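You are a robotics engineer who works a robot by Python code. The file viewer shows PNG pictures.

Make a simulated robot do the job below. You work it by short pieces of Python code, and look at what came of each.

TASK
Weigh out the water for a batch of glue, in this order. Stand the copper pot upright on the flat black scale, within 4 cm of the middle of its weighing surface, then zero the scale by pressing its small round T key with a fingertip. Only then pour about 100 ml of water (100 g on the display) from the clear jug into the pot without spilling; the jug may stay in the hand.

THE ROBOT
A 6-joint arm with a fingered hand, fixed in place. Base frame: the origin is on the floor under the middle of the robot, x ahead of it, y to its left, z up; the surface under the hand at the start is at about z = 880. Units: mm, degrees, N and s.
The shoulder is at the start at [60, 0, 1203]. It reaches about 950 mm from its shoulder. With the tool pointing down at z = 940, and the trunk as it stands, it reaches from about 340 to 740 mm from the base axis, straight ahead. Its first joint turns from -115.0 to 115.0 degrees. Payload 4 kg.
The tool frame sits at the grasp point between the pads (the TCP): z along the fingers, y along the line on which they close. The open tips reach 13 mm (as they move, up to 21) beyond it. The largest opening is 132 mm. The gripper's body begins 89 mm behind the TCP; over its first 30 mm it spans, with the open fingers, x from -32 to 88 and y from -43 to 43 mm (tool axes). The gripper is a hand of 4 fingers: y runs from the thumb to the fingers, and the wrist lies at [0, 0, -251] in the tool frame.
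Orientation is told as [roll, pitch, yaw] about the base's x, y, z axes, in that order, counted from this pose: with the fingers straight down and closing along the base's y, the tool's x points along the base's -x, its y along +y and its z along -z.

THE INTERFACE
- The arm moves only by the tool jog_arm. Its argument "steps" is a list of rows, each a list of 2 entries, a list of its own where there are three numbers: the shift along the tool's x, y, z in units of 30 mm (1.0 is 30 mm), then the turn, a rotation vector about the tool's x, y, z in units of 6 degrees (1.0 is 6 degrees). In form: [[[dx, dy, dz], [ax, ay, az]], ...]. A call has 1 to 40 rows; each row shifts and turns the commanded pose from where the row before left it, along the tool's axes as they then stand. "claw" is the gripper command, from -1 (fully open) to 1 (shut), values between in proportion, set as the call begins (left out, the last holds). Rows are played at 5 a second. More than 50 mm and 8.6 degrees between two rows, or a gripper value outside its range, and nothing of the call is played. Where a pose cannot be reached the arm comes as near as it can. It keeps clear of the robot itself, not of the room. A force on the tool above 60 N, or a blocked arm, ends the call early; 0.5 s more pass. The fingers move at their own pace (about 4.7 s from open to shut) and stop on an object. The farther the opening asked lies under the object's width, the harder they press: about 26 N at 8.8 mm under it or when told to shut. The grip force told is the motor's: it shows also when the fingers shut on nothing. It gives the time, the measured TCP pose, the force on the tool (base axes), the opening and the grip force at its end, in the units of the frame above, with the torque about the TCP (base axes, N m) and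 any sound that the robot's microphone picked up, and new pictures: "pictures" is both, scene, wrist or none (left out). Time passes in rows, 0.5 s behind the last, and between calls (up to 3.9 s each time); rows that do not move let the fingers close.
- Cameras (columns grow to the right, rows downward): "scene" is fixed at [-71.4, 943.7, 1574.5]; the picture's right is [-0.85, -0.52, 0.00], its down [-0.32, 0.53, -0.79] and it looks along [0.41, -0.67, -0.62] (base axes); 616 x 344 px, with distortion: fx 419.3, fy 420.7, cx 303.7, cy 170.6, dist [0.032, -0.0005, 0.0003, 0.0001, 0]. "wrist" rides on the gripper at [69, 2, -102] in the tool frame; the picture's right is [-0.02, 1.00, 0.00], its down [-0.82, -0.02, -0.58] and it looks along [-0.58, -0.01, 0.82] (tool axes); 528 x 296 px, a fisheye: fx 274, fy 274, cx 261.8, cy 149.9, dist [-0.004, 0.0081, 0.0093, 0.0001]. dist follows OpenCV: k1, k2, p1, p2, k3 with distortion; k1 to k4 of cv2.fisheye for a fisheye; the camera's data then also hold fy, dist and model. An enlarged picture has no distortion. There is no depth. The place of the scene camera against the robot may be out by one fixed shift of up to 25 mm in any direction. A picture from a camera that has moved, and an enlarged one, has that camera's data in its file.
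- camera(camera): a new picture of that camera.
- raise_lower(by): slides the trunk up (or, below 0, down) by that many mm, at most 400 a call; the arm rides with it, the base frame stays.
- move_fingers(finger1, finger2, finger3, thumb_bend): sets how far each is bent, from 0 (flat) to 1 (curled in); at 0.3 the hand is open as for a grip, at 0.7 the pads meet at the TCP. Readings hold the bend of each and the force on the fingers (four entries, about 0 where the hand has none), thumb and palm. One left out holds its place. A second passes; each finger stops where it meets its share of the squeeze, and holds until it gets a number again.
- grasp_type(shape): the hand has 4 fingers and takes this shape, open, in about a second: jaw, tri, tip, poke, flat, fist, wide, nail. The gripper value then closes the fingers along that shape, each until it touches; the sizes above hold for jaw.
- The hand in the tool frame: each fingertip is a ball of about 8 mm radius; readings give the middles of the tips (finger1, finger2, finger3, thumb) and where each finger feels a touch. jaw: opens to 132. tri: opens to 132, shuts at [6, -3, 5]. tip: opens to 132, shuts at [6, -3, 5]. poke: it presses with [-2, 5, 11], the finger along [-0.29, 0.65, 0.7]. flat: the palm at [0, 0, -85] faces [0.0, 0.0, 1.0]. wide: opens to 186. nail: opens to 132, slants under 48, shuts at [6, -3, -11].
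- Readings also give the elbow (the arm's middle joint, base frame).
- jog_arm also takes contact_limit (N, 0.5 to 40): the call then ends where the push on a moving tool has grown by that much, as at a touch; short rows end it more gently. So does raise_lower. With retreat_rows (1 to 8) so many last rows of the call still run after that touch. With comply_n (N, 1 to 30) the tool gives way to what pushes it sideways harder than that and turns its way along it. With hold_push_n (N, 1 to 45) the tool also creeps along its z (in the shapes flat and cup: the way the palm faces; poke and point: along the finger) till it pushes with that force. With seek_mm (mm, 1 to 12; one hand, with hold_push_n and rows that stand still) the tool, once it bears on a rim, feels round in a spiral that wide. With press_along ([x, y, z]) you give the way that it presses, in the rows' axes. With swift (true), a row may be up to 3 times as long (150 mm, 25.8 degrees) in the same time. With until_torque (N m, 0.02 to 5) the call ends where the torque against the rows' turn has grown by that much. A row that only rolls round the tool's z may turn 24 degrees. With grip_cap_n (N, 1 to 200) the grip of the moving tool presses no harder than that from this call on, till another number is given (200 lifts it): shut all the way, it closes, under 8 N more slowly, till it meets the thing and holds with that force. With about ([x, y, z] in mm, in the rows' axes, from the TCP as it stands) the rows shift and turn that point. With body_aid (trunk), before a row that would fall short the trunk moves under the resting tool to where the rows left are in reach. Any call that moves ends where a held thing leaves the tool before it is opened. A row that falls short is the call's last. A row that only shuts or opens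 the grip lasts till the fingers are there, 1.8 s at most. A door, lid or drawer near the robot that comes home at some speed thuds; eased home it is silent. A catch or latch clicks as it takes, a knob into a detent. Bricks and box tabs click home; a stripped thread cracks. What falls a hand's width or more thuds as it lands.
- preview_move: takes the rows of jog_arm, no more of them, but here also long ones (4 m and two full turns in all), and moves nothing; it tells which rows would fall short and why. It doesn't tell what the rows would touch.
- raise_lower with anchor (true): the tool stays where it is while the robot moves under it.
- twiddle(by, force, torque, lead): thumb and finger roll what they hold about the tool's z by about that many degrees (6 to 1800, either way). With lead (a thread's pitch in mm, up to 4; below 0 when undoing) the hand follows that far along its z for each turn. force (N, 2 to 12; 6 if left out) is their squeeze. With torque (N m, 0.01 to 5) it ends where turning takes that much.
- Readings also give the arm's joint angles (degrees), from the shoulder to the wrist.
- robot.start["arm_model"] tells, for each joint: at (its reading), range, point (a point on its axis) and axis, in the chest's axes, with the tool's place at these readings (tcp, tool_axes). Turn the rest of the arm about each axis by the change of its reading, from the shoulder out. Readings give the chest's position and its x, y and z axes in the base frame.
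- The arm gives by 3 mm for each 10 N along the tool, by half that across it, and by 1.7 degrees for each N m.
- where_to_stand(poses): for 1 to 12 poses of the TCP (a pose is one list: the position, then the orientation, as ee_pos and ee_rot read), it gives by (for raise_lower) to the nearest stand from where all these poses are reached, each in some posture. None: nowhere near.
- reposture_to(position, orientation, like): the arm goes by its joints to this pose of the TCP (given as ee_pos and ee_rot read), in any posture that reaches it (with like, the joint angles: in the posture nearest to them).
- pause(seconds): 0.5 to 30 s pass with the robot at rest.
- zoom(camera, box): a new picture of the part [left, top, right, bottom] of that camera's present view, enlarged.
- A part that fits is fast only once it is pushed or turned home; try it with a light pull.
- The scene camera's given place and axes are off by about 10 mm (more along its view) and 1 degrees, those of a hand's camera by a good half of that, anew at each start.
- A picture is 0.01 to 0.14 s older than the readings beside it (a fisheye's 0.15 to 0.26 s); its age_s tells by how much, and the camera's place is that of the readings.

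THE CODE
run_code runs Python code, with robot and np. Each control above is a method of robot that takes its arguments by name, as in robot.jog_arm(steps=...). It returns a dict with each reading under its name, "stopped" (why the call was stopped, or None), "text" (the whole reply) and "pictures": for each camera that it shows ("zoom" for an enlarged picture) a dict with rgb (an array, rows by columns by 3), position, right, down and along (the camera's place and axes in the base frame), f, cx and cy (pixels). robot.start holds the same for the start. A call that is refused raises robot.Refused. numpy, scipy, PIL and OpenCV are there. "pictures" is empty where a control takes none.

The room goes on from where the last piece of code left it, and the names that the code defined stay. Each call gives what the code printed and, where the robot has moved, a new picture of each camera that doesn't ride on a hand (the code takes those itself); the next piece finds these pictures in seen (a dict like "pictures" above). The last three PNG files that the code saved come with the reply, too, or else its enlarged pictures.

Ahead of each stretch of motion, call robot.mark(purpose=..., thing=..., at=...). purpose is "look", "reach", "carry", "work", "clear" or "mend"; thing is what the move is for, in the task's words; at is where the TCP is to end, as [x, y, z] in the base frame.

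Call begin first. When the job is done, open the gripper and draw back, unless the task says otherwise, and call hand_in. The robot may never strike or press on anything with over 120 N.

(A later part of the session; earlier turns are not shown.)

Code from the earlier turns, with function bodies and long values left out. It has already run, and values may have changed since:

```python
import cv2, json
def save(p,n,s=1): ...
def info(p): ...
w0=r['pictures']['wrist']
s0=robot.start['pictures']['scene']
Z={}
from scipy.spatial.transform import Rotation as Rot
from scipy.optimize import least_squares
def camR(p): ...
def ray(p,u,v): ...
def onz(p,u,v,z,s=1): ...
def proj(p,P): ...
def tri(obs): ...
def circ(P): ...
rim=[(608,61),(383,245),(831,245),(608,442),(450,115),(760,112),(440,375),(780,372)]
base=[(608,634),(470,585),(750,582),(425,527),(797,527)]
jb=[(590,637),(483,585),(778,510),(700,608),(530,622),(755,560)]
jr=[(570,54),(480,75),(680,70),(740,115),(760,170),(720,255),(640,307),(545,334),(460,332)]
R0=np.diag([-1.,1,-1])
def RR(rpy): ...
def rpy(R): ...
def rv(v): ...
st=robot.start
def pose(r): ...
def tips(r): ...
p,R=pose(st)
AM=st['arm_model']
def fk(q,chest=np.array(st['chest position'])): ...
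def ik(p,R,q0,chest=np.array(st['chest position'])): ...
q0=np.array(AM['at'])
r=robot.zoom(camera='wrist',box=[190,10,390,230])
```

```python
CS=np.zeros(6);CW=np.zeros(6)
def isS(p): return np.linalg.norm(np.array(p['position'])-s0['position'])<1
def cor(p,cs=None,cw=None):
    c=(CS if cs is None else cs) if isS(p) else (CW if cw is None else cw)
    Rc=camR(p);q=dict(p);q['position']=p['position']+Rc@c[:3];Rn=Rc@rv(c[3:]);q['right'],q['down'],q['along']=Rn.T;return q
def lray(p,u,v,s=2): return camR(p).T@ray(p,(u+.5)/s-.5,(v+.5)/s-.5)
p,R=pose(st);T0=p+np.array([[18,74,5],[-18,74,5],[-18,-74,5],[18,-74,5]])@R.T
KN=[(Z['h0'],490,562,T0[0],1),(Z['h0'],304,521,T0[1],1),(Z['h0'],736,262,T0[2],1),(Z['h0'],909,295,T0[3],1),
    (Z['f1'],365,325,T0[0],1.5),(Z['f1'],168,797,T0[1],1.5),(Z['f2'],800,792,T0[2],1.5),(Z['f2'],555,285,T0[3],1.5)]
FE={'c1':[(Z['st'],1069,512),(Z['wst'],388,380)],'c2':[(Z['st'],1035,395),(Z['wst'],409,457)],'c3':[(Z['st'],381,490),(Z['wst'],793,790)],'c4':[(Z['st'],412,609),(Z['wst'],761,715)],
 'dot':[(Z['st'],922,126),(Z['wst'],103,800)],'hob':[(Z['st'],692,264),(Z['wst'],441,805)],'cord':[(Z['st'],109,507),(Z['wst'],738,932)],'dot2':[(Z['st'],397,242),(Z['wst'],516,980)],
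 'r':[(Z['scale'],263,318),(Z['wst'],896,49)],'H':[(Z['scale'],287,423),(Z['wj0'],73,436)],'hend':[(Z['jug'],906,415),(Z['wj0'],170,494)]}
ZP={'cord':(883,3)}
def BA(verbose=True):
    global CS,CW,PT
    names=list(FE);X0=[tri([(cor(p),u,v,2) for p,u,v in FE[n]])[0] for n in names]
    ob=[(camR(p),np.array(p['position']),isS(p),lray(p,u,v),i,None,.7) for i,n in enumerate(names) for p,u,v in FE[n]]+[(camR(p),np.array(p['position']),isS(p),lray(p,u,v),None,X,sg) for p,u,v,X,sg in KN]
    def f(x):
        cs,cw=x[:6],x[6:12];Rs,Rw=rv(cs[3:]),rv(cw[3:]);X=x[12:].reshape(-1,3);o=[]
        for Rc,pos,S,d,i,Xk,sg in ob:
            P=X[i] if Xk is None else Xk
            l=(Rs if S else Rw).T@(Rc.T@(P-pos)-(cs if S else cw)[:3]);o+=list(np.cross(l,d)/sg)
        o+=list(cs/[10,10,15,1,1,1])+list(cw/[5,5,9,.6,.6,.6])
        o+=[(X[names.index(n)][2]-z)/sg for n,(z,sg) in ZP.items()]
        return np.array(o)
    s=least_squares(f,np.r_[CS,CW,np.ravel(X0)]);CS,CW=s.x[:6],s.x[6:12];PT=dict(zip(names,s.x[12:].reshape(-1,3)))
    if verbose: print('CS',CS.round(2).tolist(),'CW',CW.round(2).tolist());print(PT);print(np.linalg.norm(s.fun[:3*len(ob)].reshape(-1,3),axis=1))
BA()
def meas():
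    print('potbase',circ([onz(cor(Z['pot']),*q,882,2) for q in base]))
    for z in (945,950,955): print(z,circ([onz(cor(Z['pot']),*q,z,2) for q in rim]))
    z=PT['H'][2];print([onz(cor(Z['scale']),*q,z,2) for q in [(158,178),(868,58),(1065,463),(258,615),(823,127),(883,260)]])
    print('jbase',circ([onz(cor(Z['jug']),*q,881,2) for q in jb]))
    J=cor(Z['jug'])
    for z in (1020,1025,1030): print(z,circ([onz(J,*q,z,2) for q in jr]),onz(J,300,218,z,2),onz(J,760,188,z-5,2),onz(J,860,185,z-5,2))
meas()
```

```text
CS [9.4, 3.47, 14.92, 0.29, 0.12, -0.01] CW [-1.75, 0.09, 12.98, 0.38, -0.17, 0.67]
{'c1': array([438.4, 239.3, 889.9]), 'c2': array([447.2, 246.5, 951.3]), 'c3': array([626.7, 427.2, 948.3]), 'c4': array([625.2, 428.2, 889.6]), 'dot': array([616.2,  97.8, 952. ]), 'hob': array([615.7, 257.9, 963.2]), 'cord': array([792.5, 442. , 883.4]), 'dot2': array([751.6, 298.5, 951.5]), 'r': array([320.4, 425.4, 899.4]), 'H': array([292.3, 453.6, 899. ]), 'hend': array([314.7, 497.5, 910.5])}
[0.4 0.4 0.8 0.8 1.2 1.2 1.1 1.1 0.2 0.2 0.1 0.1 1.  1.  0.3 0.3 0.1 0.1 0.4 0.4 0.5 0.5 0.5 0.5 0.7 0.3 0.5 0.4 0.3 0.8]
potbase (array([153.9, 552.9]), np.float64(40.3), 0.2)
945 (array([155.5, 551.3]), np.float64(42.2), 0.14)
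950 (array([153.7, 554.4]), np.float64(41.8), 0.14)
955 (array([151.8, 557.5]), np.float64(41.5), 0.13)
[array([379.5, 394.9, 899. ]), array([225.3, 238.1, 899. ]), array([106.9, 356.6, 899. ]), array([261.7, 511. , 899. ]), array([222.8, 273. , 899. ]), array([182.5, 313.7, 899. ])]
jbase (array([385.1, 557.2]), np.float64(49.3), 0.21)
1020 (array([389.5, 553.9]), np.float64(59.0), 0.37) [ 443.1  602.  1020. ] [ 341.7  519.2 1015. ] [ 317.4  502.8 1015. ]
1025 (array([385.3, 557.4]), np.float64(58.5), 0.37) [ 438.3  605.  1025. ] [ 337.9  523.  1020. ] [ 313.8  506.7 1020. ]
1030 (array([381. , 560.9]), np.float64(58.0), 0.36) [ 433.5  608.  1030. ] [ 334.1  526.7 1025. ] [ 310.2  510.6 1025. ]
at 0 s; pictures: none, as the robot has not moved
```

```python
from scipy.spatial.transform import Slerp
from scipy.ndimage import gaussian_filter1d
last=st
def show(r):
    global last; last=r
    print({k:r.get(k) for k in ('stopped','time','ee_pos','ee_rot','ft_force','ft_torque','opening','finger_force','finger forces','joint angles','chest position')})
    ex={k:v for k,v in r.items() if k not in st and k!='pictures'}
    if ex: print(ex)
def rows_from(poses,start=None):
    p,R=start or pose(last);rows=[]
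    for p2,R2 in poses:
        rows.append([(R.T@(p2-p)/30).tolist(),(np.degrees(Rot.from_matrix(R.T@R2).as_rotvec())/6).tolist()]);p,R=p2,R2
    return rows
def timed(P,Q,v,w,ramp):
    ds=np.maximum(np.linalg.norm(np.diff(P,axis=0),axis=1)/v,np.degrees((Q[:-1].inv()*Q[1:]).magnitude())/w)+1e-9
    S=np.r_[0,np.cumsum(ds)];n=1
    while True:
        k=np.arange(n);sp=np.minimum(1,np.minimum(k+1,n-k)/(ramp+1))
        if sp.sum()>=S[-1]-1e-6:break
        n+=1
    s=np.clip(np.cumsum(sp)/sp.sum()*S[-1],0,S[-1]);sl=Slerp(S,Q)
    return [(np.array([np.interp(x,S,P[:,i]) for i in range(3)]),sl(x).as_matrix()) for x in s]
def path(wps,v=35,w=6,ramp=2,blend=15,start=None):
    W=[start or pose(last)]+[(np.array(a,float),RR(b) if np.ndim(b)==1 else b) for a,b in wps]
    P=np.array([a for a,b in W]);Q=Rot.from_matrix([b for a,b in W])
    L=np.r_[0,np.cumsum(np.maximum(np.linalg.norm(np.diff(P,axis=0),axis=1),np.degrees((Q[:-1].inv()*Q[1:]).magnitude())*v/w)+1e-6)]
    s=np.linspace(0,L[-1],400);Pd=np.c_[[np.interp(s,L,P[:,i]) for i in range(3)]].T;q=Slerp(L,Q)(s).as_quat()
    for i in range(1,len(q)):
        if q[i]@q[i-1]<0:q[i]*=-1
    if len(wps)>1 and blend:
        A=np.c_[Pd,q];E=np.r_[2*A[0]-A[:0:-1],A,2*A[-1]-A[-2::-1]];A=gaussian_filter1d(E,blend/L[-1]*400,axis=0)[399:799];Pd,q=A[:,:3],A[:,3:]
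    return timed(Pd,Rot.from_quat(q),v,w,ramp)
ZR=[[0,0,0],[0,0,0]]
def go(poses,extra=0,**k):
    r=robot.jog_arm(steps=rows_from(poses)+[ZR]*extra,**k);show(r);return r
def zoom(n,cam,box,s=2):
    Z[n]=robot.zoom(camera=cam,box=box)['pictures']['zoom'];save(Z[n],n+'.png',s);return Z[n]
def pic(n,cam='wrist'):
    Z[n]=robot.camera(camera=cam)['pictures'][cam];save(Z[n],n+'.png',2);return Z[n]
ps=path([([154,553,1060],[0,0,38]),([154,553,1005],[0,0,38])],blend=25)
pv=robot.preview_move(steps=rows_from(ps));print(len(ps),pv['text'])
```

```text
16 every row is in reach
fingertips at the last pose, as now bent (base frame): [[94.0, 600.0, 1001.0], [122.0, 622.0, 1001.0], [213.0, 506.0, 1001.0], [185.0, 484.0, 1001.0]]
at 0 s; pictures: scene
```

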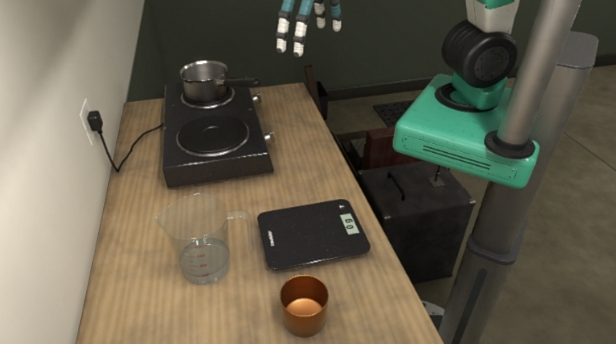

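```python
robot.mark(purpose='reach',thing='copper pot',at=[154,553,925])
r=go(ps); r1=r
pic('w1'); zoom('wp1','wrist',[140,0,390,220]); zoom('h1','scene',[230,220,380,344])
print(proj(cor(Z['h1']),tips(r))*2+.5)
```

```text
{'stopped': None, 'time': 3.6, 'ee_pos': [153.9, 553.5, 1005.0], 'ee_rot': [0.2, 0.1, 37.9], 'ft_force': [-1.0, 0.1, 0.2], 'ft_torque': [0.0, 0.01, -0.02], 'opening': 131.9, 'finger_force': 0.0, 'finger forces': [0.0, 0.0, 0.0, 0.0, 0.1, 0.0], 'joint angles': [-80.4, 48.4, 0.0, 84.6, 0.2, 47.0, -47.8], 'chest position': [-0.4, -0.6, 1203.6]}
{"joints allow a turn about the tool's z of": [220.0, -120.0]}
[[709.6 528.6]
 [577.2 538.8]
 [527.1 129.2]
 [642.7 119.2]]
at 4 s; pictures: scene, w1.png, wp1.png, h1.png
```

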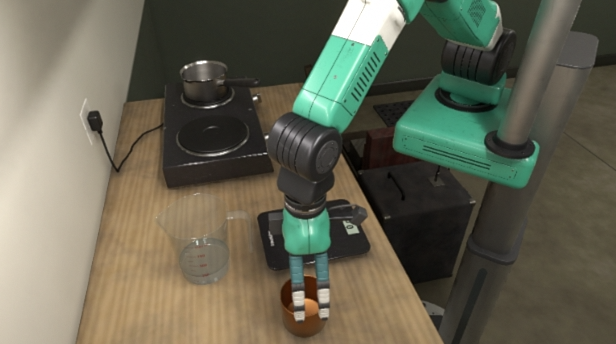

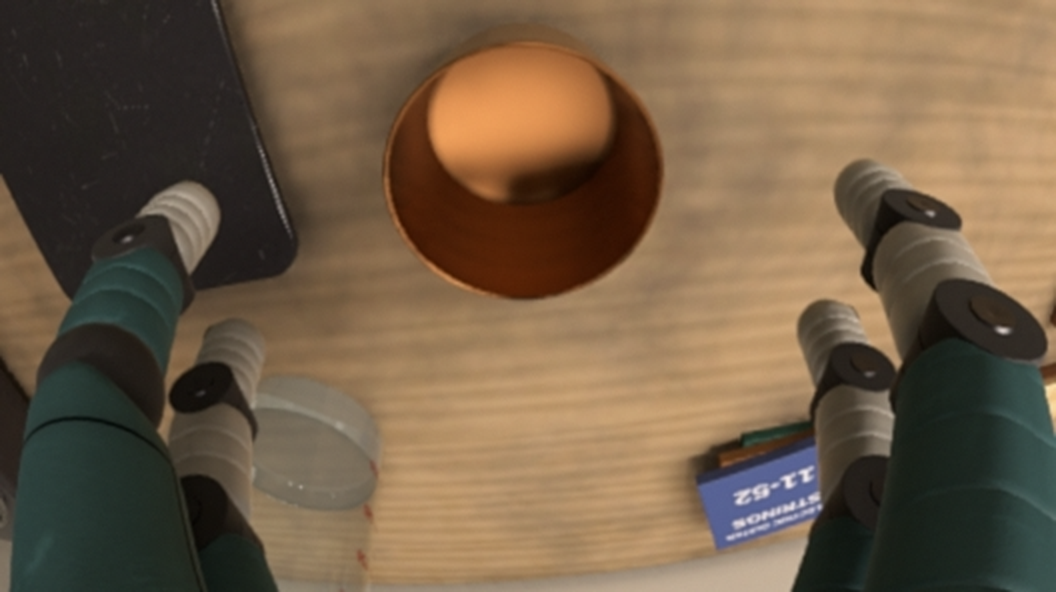

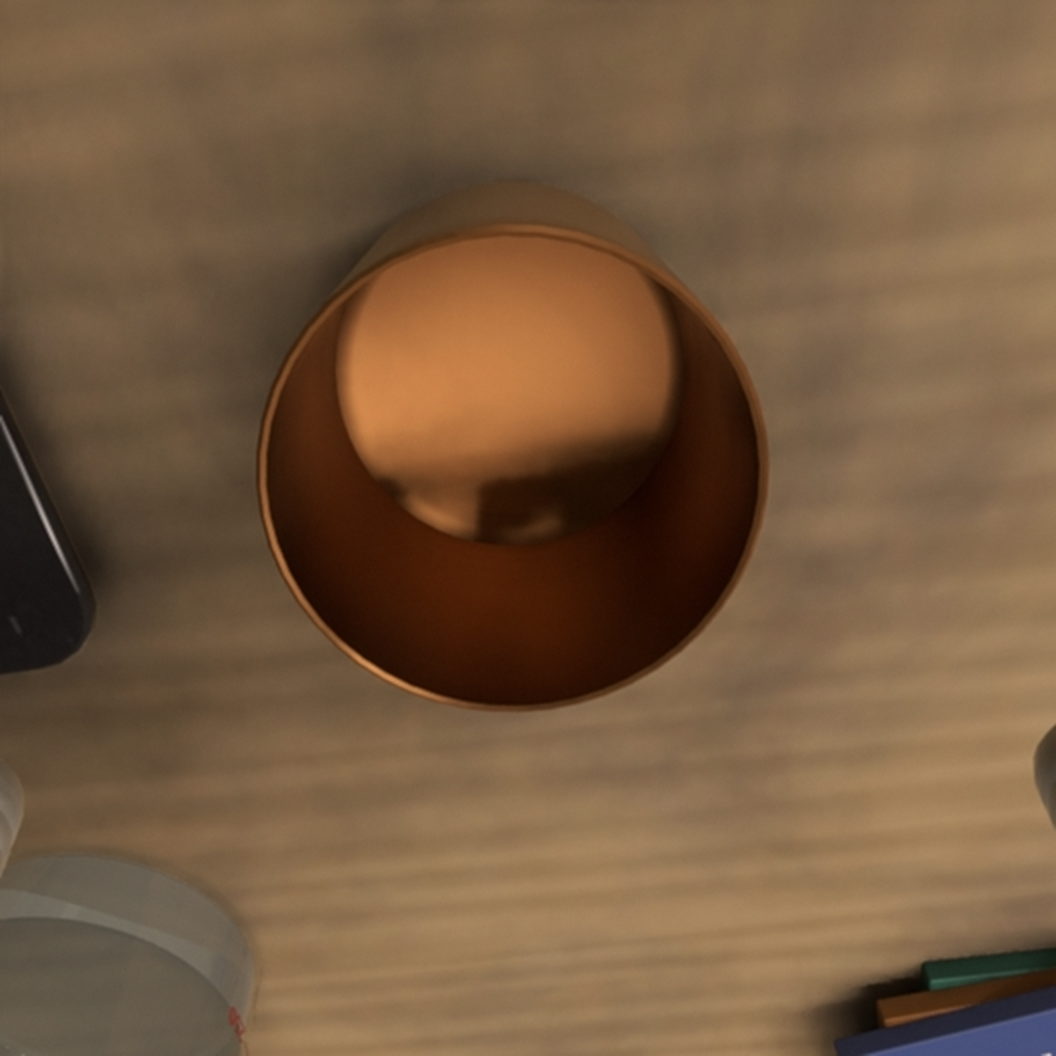

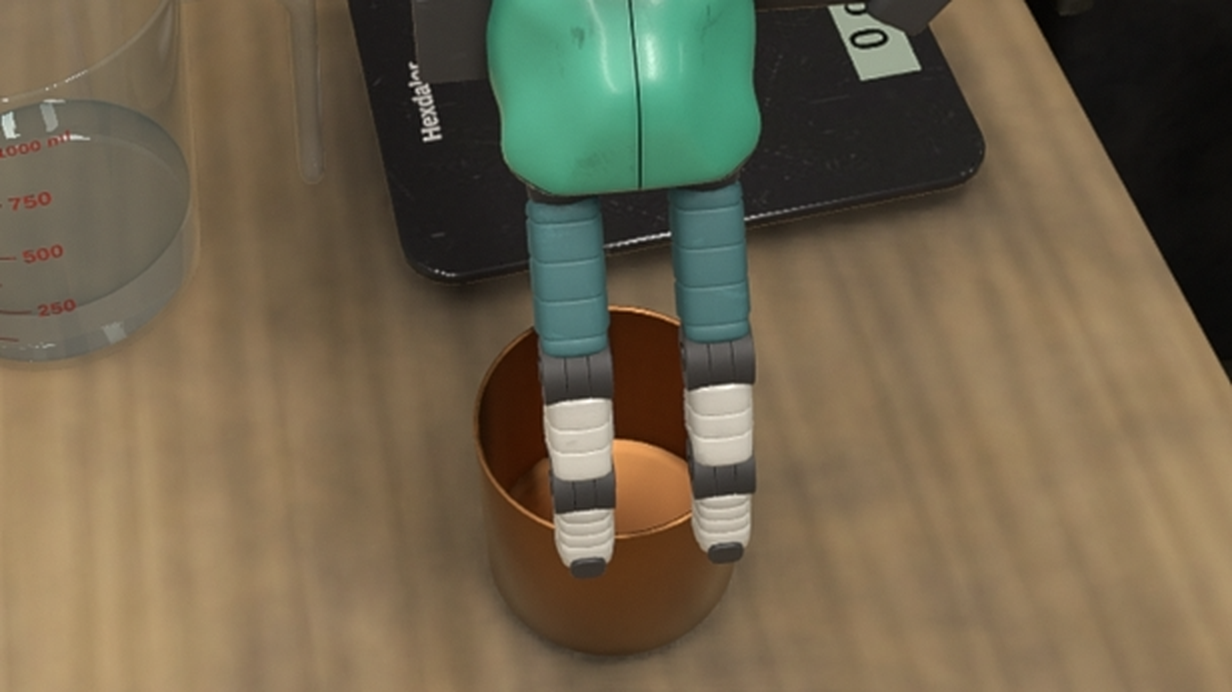

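```python
rimw=[(515,224),(257,470),(769,465),(515,712),(331,300),(692,292),(340,652),(690,648)]
for z in (945,950,955): print(z,circ([onz(cor(Z['wp1']),*q,z,2) for q in rimw]))
def cpx(p,pts,z):
    c=circ([onz(cor(p),*q,z,2) for q in pts])[0];return (p,*(proj(cor(p),np.r_[c,z])[0]*2+.5))
FE['pot']=[cpx(Z['pot'],rim,949),cpx(Z['wp1'],rimw,949)]
p,R=pose(r1);T1=p+np.array([[18,74,5],[-18,74,5]])@R.T
KN+=[(Z['h1'],721,534,T1[0],1),(Z['h1'],584,548,T1[1],1)]
BA();meas()
for z in (945,950,955): print(z,circ([onz(cor(Z['wp1']),*q,z,2) for q in rimw]))
```

```text
945 (array([155.9, 555.1]), np.float64(42.8), 0.24)
950 (array([154.2, 553.8]), np.float64(41.4), 0.23)
955 (array([152.5, 552.5]), np.float64(40.0), 0.22)
CS [6.38, 3.69, 18.17, 0.37, 0.29, 0.14] CW [-1.63, 0.47, 13.42, 0.34, -0.4, 0.8]
{'c1': array([439. , 237.8, 890.6]), 'c2': array([447.8, 245. , 951.8]), 'c3': array([627.5, 424.6, 948.8]), 'c4': array([626.1, 425.5, 890.3]), 'dot': array([616. ,  95.7, 952.7]), 'hob': array([615.9, 255.7, 963.9]), 'cord': array([793.2, 438.6, 884.1]), 'dot2': array([751.7, 295.7, 952.3]), 'r': array([321.9, 424. , 899.9]), 'H': array([294. , 452.3, 899.4]), 'hend': array([316.5, 496. , 910.8]), 'pot': array([155.4, 553.8, 950.5])}
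[0.4 0.4 0.8 0.8 1.2 1.2 1.2 1.2 0.2 0.2 0.  0.  0.9 1.  0.4 0.4 0.  0.  0.4 0.4 0.5 0.5 0.8 0.8 0.2 0.5 0.6 0.3 0.4 1.  0.5 0.7 1.  0.3]
potbase (array([156.4, 551.7]), np.float64(40.2), 0.2)
945 (array([158. , 550.3]), np.float64(42.1), 0.14)
950 (array([156.1, 553.4]), np.float64(41.8), 0.14)
955 (array([154.3, 556.4]), np.float64(41.4), 0.14)
[array([380.9, 393.2, 899.4]), array([226.5, 237.4, 899.4]), array([108.7, 356.3, 899.4]), array([263.7, 509.7, 899.4]), array([224.1, 272.3, 899.4]), array([184. , 313.1, 899.4])]
jbase (array([387.2, 555.1]), np.float64(49.2), 0.21)
1020 (array([391.4, 552. ]), np.float64(59.0), 0.37) [ 445.   599.7 1020. ] [ 343.6  517.6 1015. ] [ 319.2  501.3 1015. ]
1025 (array([387.1, 555.5]), np.float64(58.4), 0.36) [ 440.2  602.8 1025. ] [ 339.8  521.3 1020. ] [ 315.6  505.2 1020. ]
1030 (array([382.9, 559. ]), np.float64(57.9), 0.36) [ 435.4  605.8 1030. ] [ 336.   525.1 1025. ] [ 312.   509.1 1025. ]
945 (array([156.7, 555.1]), np.float64(42.8), 0.24)
950 (array([155. , 553.8]), np.float64(41.4), 0.23)
955 (array([153.3, 552.6]), np.float64(40.0), 0.23)
at 4 s; pictures: none, as the robot has not moved
```

```python
r=go(path([([155.5,553.5,925],[0,0,38])],v=22,ramp=2),claw=-0.5)
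r=robot.jog_arm(steps=[ZR]*5,claw=1,grip_cap_n=16);show(r);print(r['text'])
pic('w2')
```

```text
{'stopped': None, 'time': 5.2, 'ee_pos': [155.0, 553.6, 925.7], 'ee_rot': [0.2, 0.1, 37.9], 'ft_force': [-0.4, -0.4, -0.6], 'ft_torque': [0.02, 0.01, -0.04], 'opening': 94.8, 'finger_force': 0.0, 'finger forces': [0.0, 0.0, 0.1, 0.0, 0.0, 0.0], 'joint angles': [-80.2, 56.3, 0.0, 85.2, 0.3, 38.4, -48.0], 'chest position': [-0.4, -0.7, 1203.6]}
{"joints allow a turn about the tool's z of": [220.0, -120.0]}
{'stopped': None, 'time': 8.0, 'ee_pos': [155.0, 553.6, 925.6], 'ee_rot': [0.2, 0.1, 37.9], 'ft_force': [0.3, -0.7, 0.0], 'ft_torque': [0.01, -0.01, 0.0], 'opening': 65.0, 'finger_force': 15.7, 'finger forces': [14.5, 14.1, 14.4, 0.0, 13.6, 0.0], 'joint angles': [-80.2, 56.3, 0.0, 85.2, 0.2, 38.4, -47.9], 'chest position': [-0.4, -0.7, 1203.6]}
{'mean force': [-0.04, -0.06, 0.08], 'touch': [[16.3, 36.2, 4.8], [-16.4, 37.2, 4.9], [-15.6, -38.5, 4.6], [17.2, -35.5, 5.1]], "joints allow a turn about the tool's z of": [220.0, -120.0]}
time: 8.0
ee_pos: [155.0, 553.6, 925.6]
ee_rot: [0.2, 0.1, 37.9]
ft_force: [0.3, -0.7, 0.0]
mean force: [-0.04, -0.06, 0.08]
ft_torque: [0.01, -0.01, 0.0]
opening: 65.0
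finger_force: 15.7
shape: jaw
bend: [0.51, 0.49, 0.49, 0.5]
finger forces: [14.5, 14.1, 14.4, 0.0, 13.6, 0.0]
fingertips: [[18.0, 40.5, 4.6], [-18.2, 42.2, 3.9], [-17.7, -42.8, 4.8], [19.2, -40.7, 4.7]]
touch: [[16.3, 36.2, 4.8], [-16.4, 37.2, 4.9], [-15.6, -38.5, 4.6], [17.2, -35.5, 5.1]]
joint angles: [-80.2, 56.3, 0.0, 85.2, 0.2, 38.4, -47.9]
elbow: [118.9, 338.2, 1388.0]
joints allow a turn about the tool's z of: [220.0, -120.0]
trunk travel left (down, up): [-910.0, 80.0]
chest position: [-0.4, -0.7, 1203.6]
chest axes: [[1.0, 0.0, 0.0], [0.0, 1.0, 0.0], [0.0, 0.0, 1.0]]
at 8 s; pictures: scene, w2.png
```

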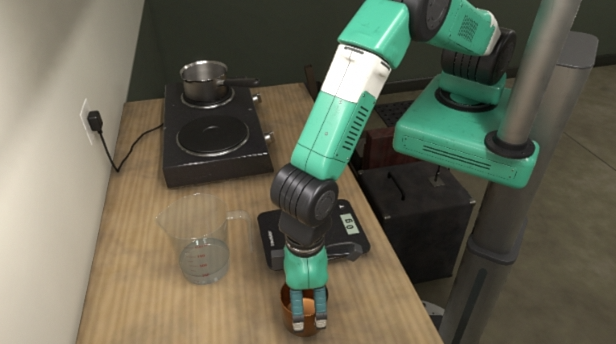

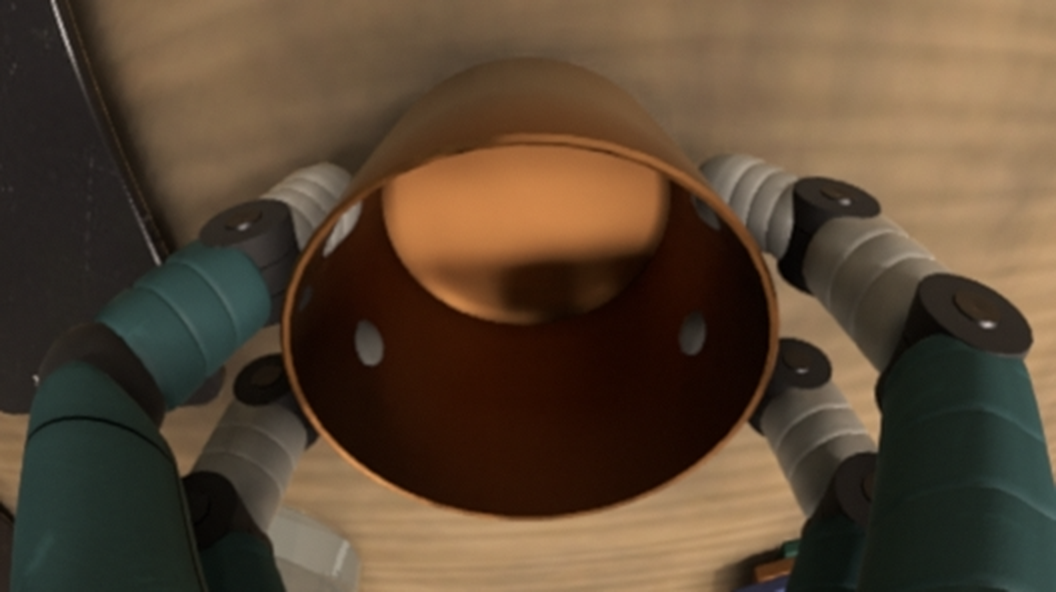

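```python
robot.mark(purpose='carry',thing='copper pot',at=[254,383,945])
r=go(path([([157,552,985],[0,0,38]),([254,383,990],[0,0,38]),([254,383,953],[0,0,38])],v=28,ramp=2,blend=14))
zoom('s2','scene',[230,170,400,290])
r=go(path([([254,383,938],[0,0,38])],v=2,ramp=0),contact_limit=2.5);print(r['text'])
pic('w3');zoom('s3','scene',[230,170,400,290])
```

```text
{'stopped': None, 'time': 10.8, 'ee_pos': [254.5, 383.4, 954.3], 'ee_rot': [-0.4, -0.3, 38.0], 'ft_force': [0.1, -0.3, -1.6], 'ft_torque': [-0.02, -0.04, -0.01], 'opening': 65.0, 'finger_force': 15.6, 'finger forces': [14.6, 14.0, 14.4, 0.0, 13.6, 0.0], 'joint angles': [-63.3, 41.3, 0.0, 117.4, -1.4, 21.1, -63.5], 'chest position': [-0.3, -0.7, 1203.6]}
{'touch': [[16.1, 36.4, 5.0], [-16.4, 38.3, 5.4], [-15.7, -37.7, 5.4], [17.0, -34.9, 5.8]], "joints allow a turn about the tool's z of": [230.0, -110.0]}
{'stopped': "stopped in row 8: the force on the tool changed by as much as was asked; the commanded pose now lies on the row's line, as far along as the tool got", 'time': 12.9, 'ee_pos': [253.8, 382.8, 944.6], 'ee_rot': [0.1, 0.0, 37.9], 'ft_force': [0.5, 0.9, -0.2], 'ft_torque': [-0.04, -0.04, -0.01], 'opening': 65.0, 'finger_force': 16.8, 'finger forces': [14.9, 14.2, 14.3, 0.0, 13.5, 0.0], 'joint angles': [-63.0, 42.8, 0.0, 117.4, 0.3, 19.9, -65.3], 'chest position': [-0.4, -0.7, 1203.6]}
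{'touch': [[16.3, 37.0, 4.6], [-15.6, 37.8, 4.9], [-16.2, -38.2, 4.6], [16.7, -35.1, 5.3]], "joints allow a turn about the tool's z of": [240.0, -100.0], 'stopped in row 8': "the force on the tool changed by as much as was asked; the commanded pose now lies on the row's line, as far along as the tool got"}
time: 12.9
ee_pos: [253.8, 382.8, 944.6]
ee_rot: [0.1, 0.0, 37.9]
ft_force: [0.5, 0.9, -0.2]
ft_torque: [-0.04, -0.04, -0.01]
opening: 65.0
finger_force: 16.8
shape: jaw
bend: [0.51, 0.49, 0.49, 0.5]
finger forces: [14.9, 14.2, 14.3, 0.0, 13.5, 0.0]
fingertips: [[18.0, 40.5, 4.6], [-18.2, 42.2, 3.9], [-17.7, -42.8, 4.8], [19.2, -40.7, 4.7]]
touch: [[16.3, 37.0, 4.6], [-15.6, 37.8, 4.9], [-16.2, -38.2, 4.6], [16.7, -35.1, 5.3]]
joint angles: [-63.0, 42.8, 0.0, 117.4, 0.3, 19.9, -65.3]
elbow: [194.4, 259.6, 1459.8]
joints allow a turn about the tool's z of: [240.0, -100.0]
trunk travel left (down, up): [-910.0, 80.0]
chest position: [-0.4, -0.7, 1203.6]
chest axes: [[1.0, 0.0, 0.0], [0.0, 1.0, 0.0], [0.0, 0.0, 1.0]]
stopped in row 8: the force on the tool changed by as much as was asked; the commanded pose now lies on the row's line, as far along as the tool got
at 13 s; pictures: scene, s2.png, w3.png, s3.png
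```

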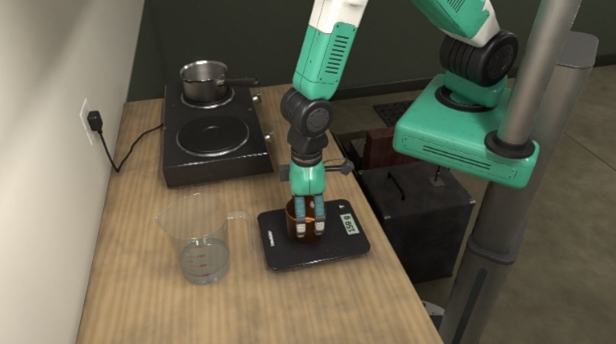

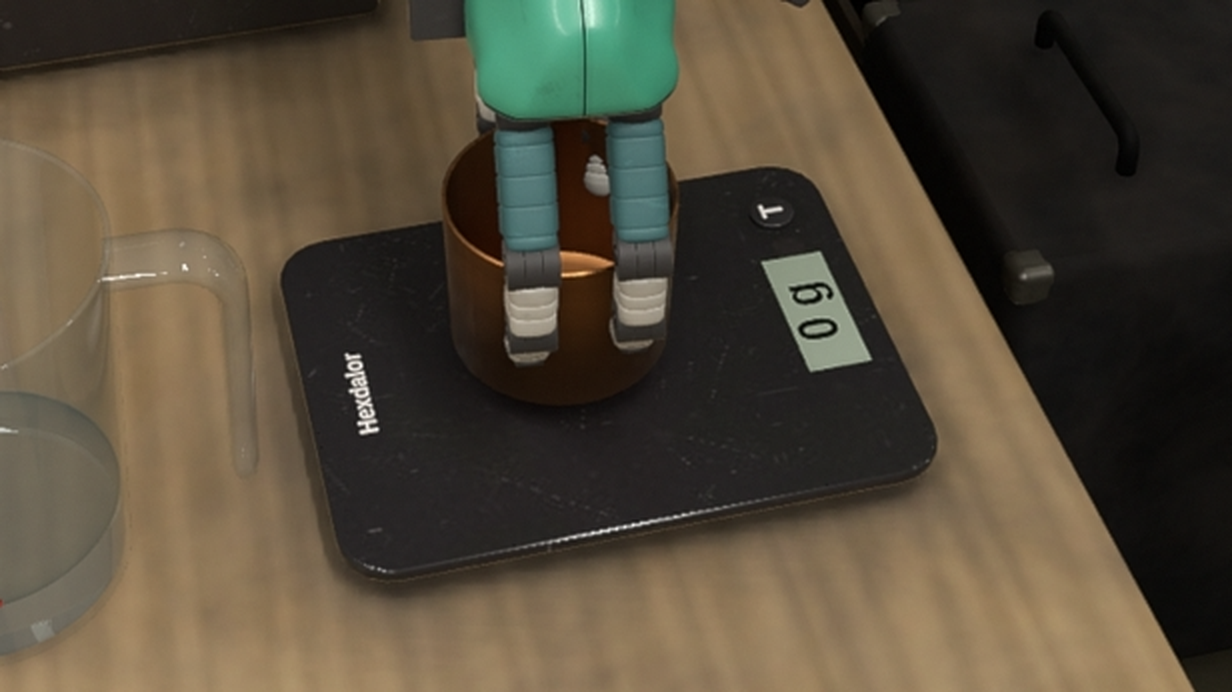

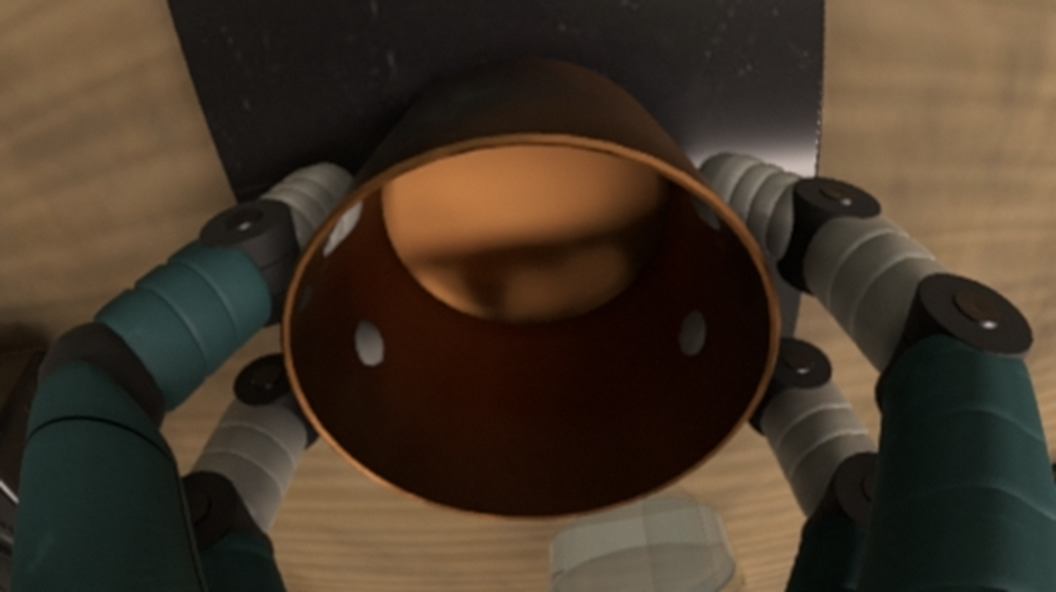

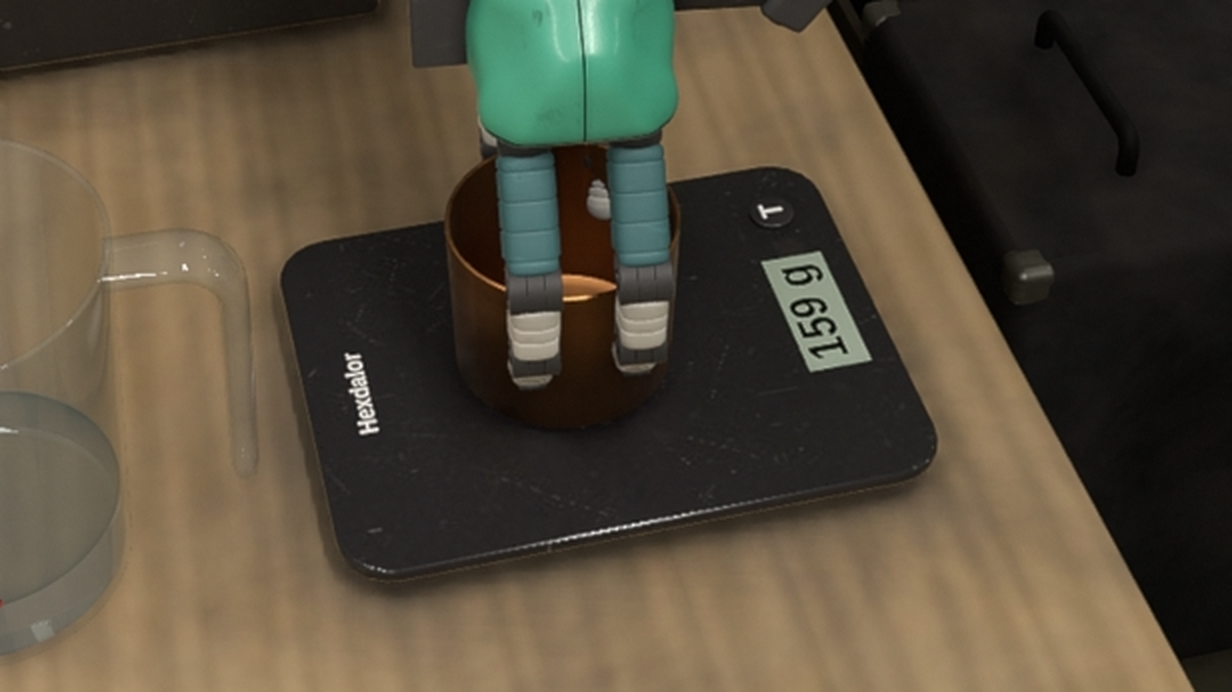

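```python
POT=np.array([253.8,382.8])
key=onz(cor(Z['scale']),823,127,901.5,2);print(key)
def lean(dirn,ang,yaw): return rv(np.array([-np.sin(np.radians(dirn)),np.cos(np.radians(dirn)),0])*ang)@RR([0,0,yaw])
for dirn,ang,yaw in [(95,15,38),(80,12,38),(70,12,38),(60,10,38),(80,15,45)]:
    Rk=lean(dirn,ang,yaw);q=np.array(last['joint angles']);print(dirn,ang,yaw,'finger',(Rk@[-.29,.65,.7]).round(2).tolist())
    for h in (90,40,0):
        P=key+[0,0,h]-Rk@[-2,5,11];q,e=ik(P,Rk,q);print('  ',h,P,q,round(e,2))
    ring=np.array([[*(POT+42*np.array([np.cos(a),np.sin(a)])),969] for a in np.linspace(0,6.28,60)]);L=(ring-P)@Rk;print('  nearest',L[np.argmax(L[:,0])])
    ps=path([([254,383,1010],[0,0,38]),(P+[0,0,100],Rk),(P,Rk)],v=25)
    print(robot.preview_move(steps=rows_from(ps))['text'])
```

```text
[223.1 274.4 901.5]
95 15 38 finger [-0.15, 0.49, -0.86]
   90 [ 224.4  272.2 1003.5] [-64.8  31.7   0.  128.5 -13.6  33.7 -51. ] 0.0
   40 [224.4 272.2 953.5] [-64.8  39.2  -0.  128.9 -17.3  26.  -46.7] 0.0
   0 [224.4 272.2 913.5] [-64.8  45.4  -0.  128.4 -21.7  20.6 -41.9] 0.0
  nearest [-39.9  53.4 -75.3]
every row is in reach
fingertips at the last pose, as now bent (base frame): [[187.0, 289.0, 901.0], [214.0, 313.0, 896.0], [266.0, 249.0, 914.0], [235.0, 228.0, 919.0]]
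80 12 38 finger [-0.2, 0.53, -0.82]
   90 [ 225.1  271.6 1003.3] [-61.7  30.8   0.  129.5  -7.2  31.3 -59.8] 0.0
   40 [225.1 271.6 953.3] [-61.7  38.4   0.  130.1  -9.5  23.2 -57.2] 0.0
   0 [225.1 271.6 913.3] [-61.7  44.8   0.  129.5 -12.6  17.5 -54. ] 0.0
  nearest [-39.2  59.8 -71.7]
every row is in reach
fingertips at the last pose, as now bent (base frame): [[187.0, 290.0, 904.0], [214.0, 313.0, 898.0], [266.0, 248.0, 910.0], [236.0, 227.0, 916.0]]
70 12 38 finger [-0.23, 0.54, -0.81]
   90 [ 225.5  271.5 1003.2] [-60.2  31.    0.  129.1  -3.8  31.8 -64.3] 0.0
   40 [225.5 271.5 953.2] [-60.2  38.6   0.  129.6  -5.   23.7 -63. ] 0.0
   0 [225.5 271.5 913.2] [-60.2  44.9   0.  129.1  -6.5  18.  -61.3] 0.0
  nearest [-37.6  62.1 -70.9]
every row is in reach
fingertips at the last pose, as now bent (base frame): [[187.0, 290.0, 906.0], [214.0, 313.0, 899.0], [267.0, 248.0, 909.0], [236.0, 227.0, 915.0]]
60 10 38 finger [-0.24, 0.58, -0.78]
   90 [ 225.6  270.9 1003. ] [-58.7  30.2   0.  130.6  -0.4  29.2 -68.9] 0.0
   40 [225.6 270.9 953. ] [-58.7  37.9   0.  131.2  -0.6  20.8 -68.7] 0.0
   0 [225.6 270.9 913. ] [-58.7  44.4   0.  130.7  -0.8  14.9 -68.4] 0.0
  nearest [-39.1  65.6 -67.6]
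every row is in reach
fingertips at the last pose, as now bent (base frame): [[187.0, 290.0, 907.0], [214.0, 313.0, 901.0], [267.0, 247.0, 907.0], [237.0, 227.0, 913.0]]
80 15 45 finger [-0.29, 0.47, -0.83]
   90 [ 225.8  272.4 1003.3] [-62.2  32.3  -0.  126.9  -7.8  35.4 -65.8] 0.0
   40 [225.8 272.4 953.3] [-62.2  39.6  -0.  127.4  -9.8  27.7 -63.5] 0.0
   0 [225.8 272.4 913.3] [-62.2  45.8  -0.  126.8 -12.1  22.2 -61. ] 0.0
  nearest [-41.9  48.  -74.2]
every row is in reach
fingertips at the last pose, as now bent (base frame): [[186.0, 285.0, 905.0], [209.0, 311.0, 897.0], [269.0, 254.0, 910.0], [242.0, 230.0, 917.0]]
at 13 s; pictures: scene
```

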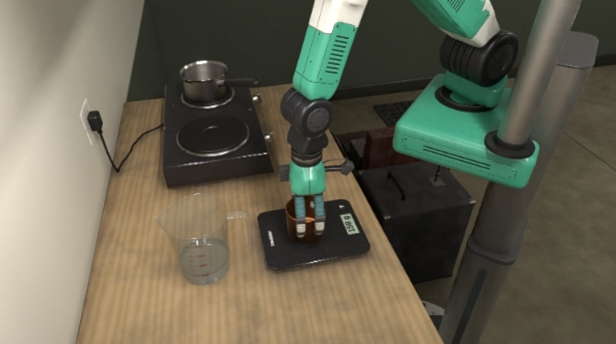

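```python
Rk=lean(72,9,50)
Pk=key-Rk@[-2,5,11]
robot.mark(purpose='clear',thing='copper pot',at=[254,383,1010])
r=robot.jog_arm(steps=[ZR]*2,claw=-0.62);show(r)
if r['opening']>88:
    ps=path([([254,383,1022],[0,0,38]),(Pk+[0,0,105],Rk),(Pk+[0,0,70],Rk)],v=25,blend=13)
    print(np.array([p for p,R in ps]))
    robot.mark(purpose='reach',thing='T key of the scale',at=Pk.round().tolist())
    r=go(ps)
    r=robot.grasp_type(shape='poke');show(r);print(r['text']);rk=r;print(tips(r))
    pic('w4');zoom('s4','scene',[250,150,400,280]);zoom('wk','wrist',[170,0,360,160])
```

```text
{'stopped': None, 'time': 14.4, 'ee_pos': [253.8, 382.8, 944.6], 'ee_rot': [0.2, 0.0, 37.9], 'ft_force': [-0.8, -0.1, 0.0], 'ft_torque': [-0.02, 0.01, 0.0], 'opening': 107.6, 'finger_force': 0.1, 'finger forces': [0.0, 0.0, 0.0, 0.0, 0.0, 0.1], 'joint angles': [-63.0, 42.8, 0.0, 117.4, 0.5, 19.8, -65.5], 'chest position': [-0.4, -0.7, 1203.6]}
{'mean force': [-0.04, 0.25, 0.0], "joints allow a turn about the tool's z of": [240.0, -100.0]}
[[ 253.8  382.8  952.4]
 [ 253.9  382.9  968.1]
 [ 253.9  382.9  991.5]
 [ 253.1  379.6 1014.5]
 [ 248.   358.8 1021. ]
 [ 242.3  336.  1020.3]
 [ 236.7  313.3 1019.5]
 [ 231.   290.5 1018.3]
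 [ 226.6  272.9 1006.3]
 [ 226.3  271.4  990.8]
 [ 226.2  271.3  982.9]]
{'stopped': None, 'time': 17.0, 'ee_pos': [227.2, 269.8, 981.2], 'ee_rot': [-3.6, 8.5, 49.9], 'ft_force': [-0.1, 0.2, -0.4], 'ft_torque': [0.01, -0.01, -0.01], 'opening': 107.6, 'finger_force': 0.1, 'finger forces': [0.0, 0.0, 0.0, 0.1, 0.1, 0.0], 'joint angles': [-60.0, 32.9, 0.0, 132.1, -5.4, 24.1, -75.1], 'chest position': [-0.4, -0.7, 1203.6]}
{"joints allow a turn about the tool's z of": [240.0, -90.0]}
{'stopped': None, 'time': 18.6, 'ee_pos': [227.1, 270.1, 981.1], 'ee_rot': [-3.6, 8.4, 49.9], 'ft_force': [0.4, -0.7, 0.3], 'ft_torque': [0.04, 0.0, -0.02], 'opening': 0.0, 'finger_force': 0.1, 'finger forces': [0.0, 0.0, 0.1, 0.0, 0.0, 0.0], 'joint angles': [-60.0, 33.0, 0.0, 132.1, -5.4, 24.0, -75.1], 'chest position': [-0.4, -0.7, 1203.6]}
time: 18.6
ee_pos: [227.1, 270.1, 981.1]
ee_rot: [-3.6, 8.4, 49.9]
ft_force: [0.4, -0.7, 0.3]
ft_torque: [0.04, 0.0, -0.02]
opening: 0.0
finger_force: 0.1
shape: poke
bend: [0.8, 0.81, 0.8, 0.32]
finger forces: [0.0, 0.0, 0.1, 0.0, 0.0, 0.0]
fingertips: [[17.9, 10.0, -30.1], [-18.0, 9.2, -30.0], [-17.7, -10.0, -29.6], [2.1, 1.9, 3.7]]
joint angles: [-60.0, 33.0, 0.0, 132.1, -5.4, 24.0, -75.1]
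elbow: [183.3, 211.5, 1509.8]
trunk travel left (down, up): [-910.0, 80.0]
chest position: [-0.4, -0.7, 1203.6]
chest axes: [[1.0, 0.0, 0.0], [0.0, 1.0, 0.0], [0.0, 0.0, 1.0]]
[[ 209.4  267.5 1012.8]
 [ 232.9  294.1 1007.5]
 [ 247.4  281.6 1008.4]
 [ 224.1  269.2  977.6]]
at 19 s; pictures: scene, w4.png, s4.png, wk.png
```

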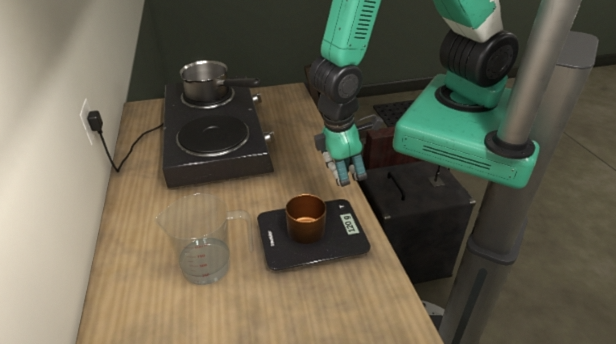

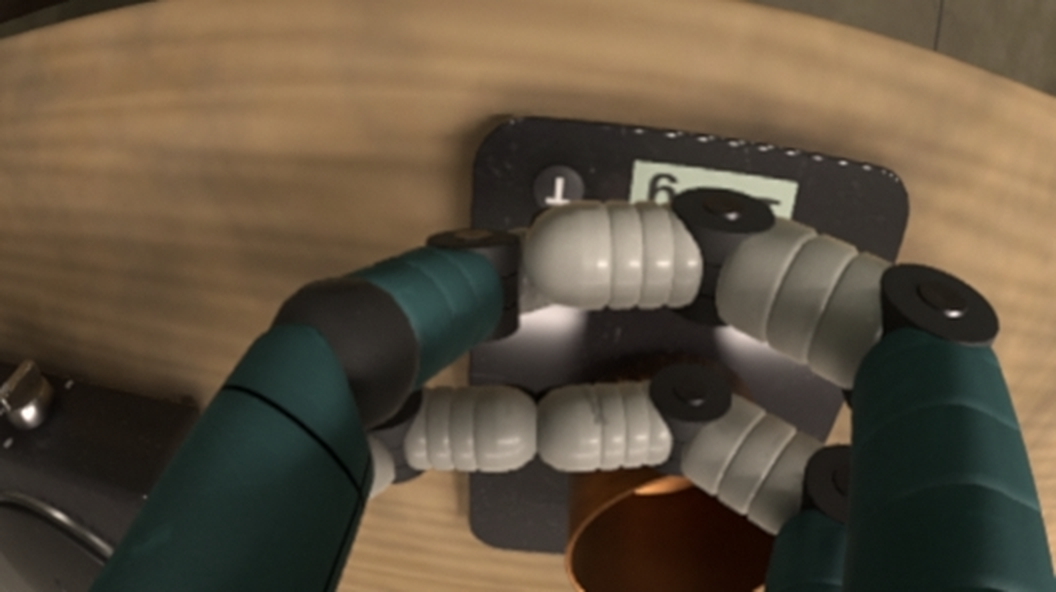

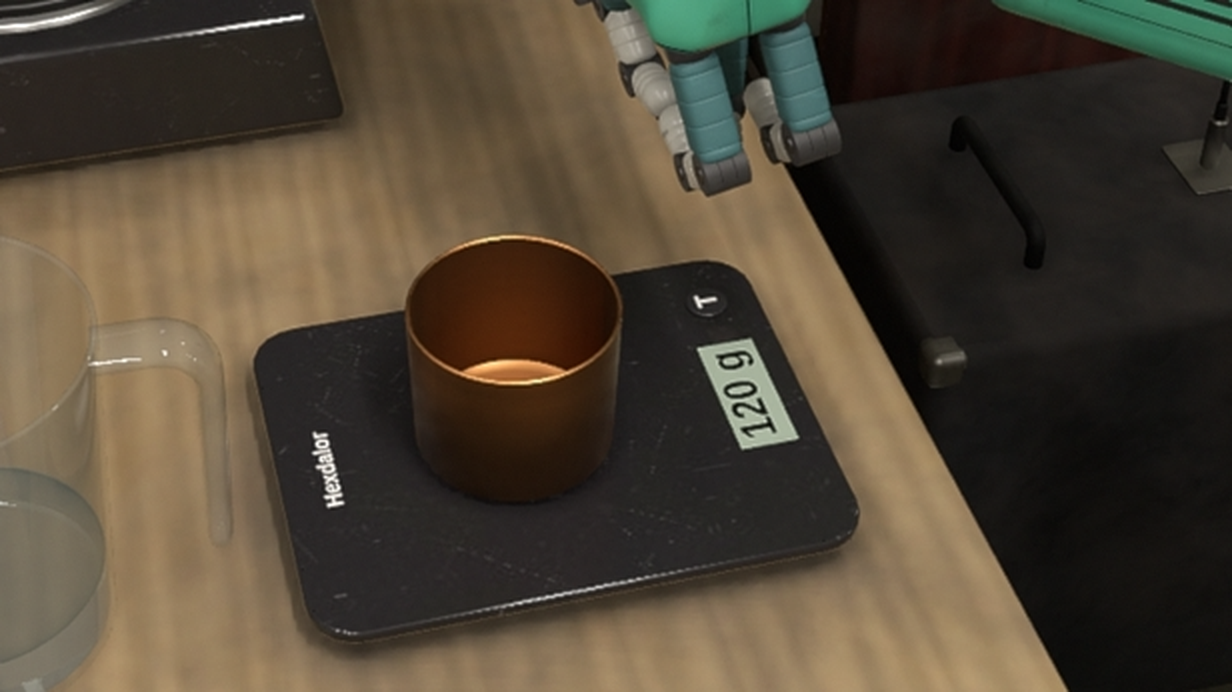

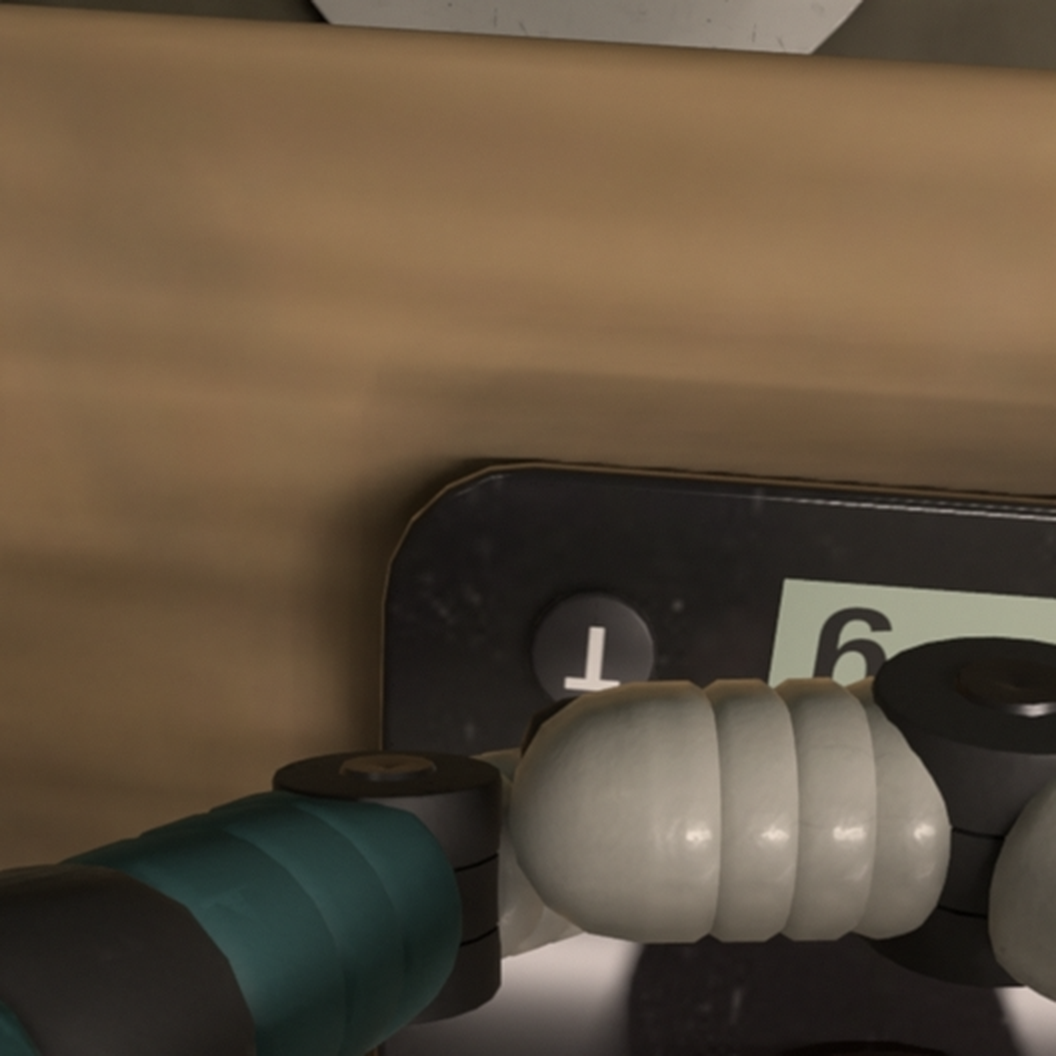

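```python
print(onz(cor(Z['wk']),594,658,901.5,2))
FE['key']=[(Z['scale'],823,127),(Z['wk'],594,658)]
FE['d1']=[(Z['scale'],890,181),(Z['wk'],785,579)]
BA();meas()
rim2=[(510,235),(406,310),(623,308),(515,385),(437,257),(588,253),(440,363),(592,361)]
for z in (966,969,972): print(z,circ([onz(cor(Z['s4']),*q,z,2) for q in rim2]))
```

```text
[226.3 273.4 901.5]
CS [12.44, 4.79, 18.41, 0.45, -0.21, 0.32] CW [-1.38, -0.53, 13.16, -0.13, -0.35, 0.69]
{'c1': array([442.6, 238.2, 890.1]), 'c2': array([450.8, 245.5, 951.7]), 'c3': array([630.6, 425.9, 950.1]), 'c4': array([629.7, 426.8, 891.2]), 'dot': array([621.2,  95.4, 952.4]), 'hob': array([619.6, 256.5, 964.7]), 'cord': array([798. , 440.4, 885.7]), 'dot2': array([756.1, 296.9, 953.9]), 'r': array([324.4, 424.3, 899.3]), 'H': array([296.3, 452.5, 898.6]), 'hend': array([318.7, 496.2, 910.3]), 'pot': array([155.7, 554.2, 950.5]), 'key': array([226.4, 274.2, 900. ]), 'd1': array([199.7, 283.1, 898.1])}
[0.1 0.1 0.6 0.6 1.2 1.2 1.2 1.2 0.3 0.3 0.  0.  0.9 1.1 0.5 0.5 0.  0.  0.4 0.4 0.5 0.5 1.2 1.2 0.4 0.4 0.6 0.6 0.5 0.3 1.  0.3 0.3 0.8 0.6 0.6 1.
 0.4]
potbase (array([157.5, 552.3]), np.float64(40.2), 0.18)
945 (array([158.7, 550.7]), np.float64(42.1), 0.2)
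950 (array([156.8, 553.8]), np.float64(41.8), 0.2)
955 (array([154.9, 556.8]), np.float64(41.4), 0.19)
[array([384. , 393.4, 898.6]), array([229.2, 238.1, 898.6]), array([110.7, 356.9, 898.6]), array([265.7, 509.9, 898.6]), array([226.7, 272.9, 898.6]), array([186.3, 313.7, 898.6])]
jbase (array([389.3, 555.8]), np.float64(49.2), 0.21)
1020 (array([393. , 552.3]), np.float64(59.3), 0.45) [ 446.9  599.9 1020. ] [ 344.8  517.8 1015. ] [ 320.3  501.5 1015. ]
1025 (array([388.6, 555.7]), np.float64(58.7), 0.45) [ 442.  603. 1025.] [ 340.9  521.5 1020. ] [ 316.6  505.4 1020. ]
1030 (array([384.3, 559.2]), np.float64(58.2), 0.44) [ 437.2  606.  1030. ] [ 337.   525.3 1025. ] [ 313.   509.3 1025. ]
966 (array([258. , 380.3]), np.float64(42.2), 0.33)
969 (array([256.3, 383.1]), np.float64(42.0), 0.33)
972 (array([254.6, 385.9]), np.float64(41.8), 0.33)
at 19 s; pictures: none, as the robot has not moved
```

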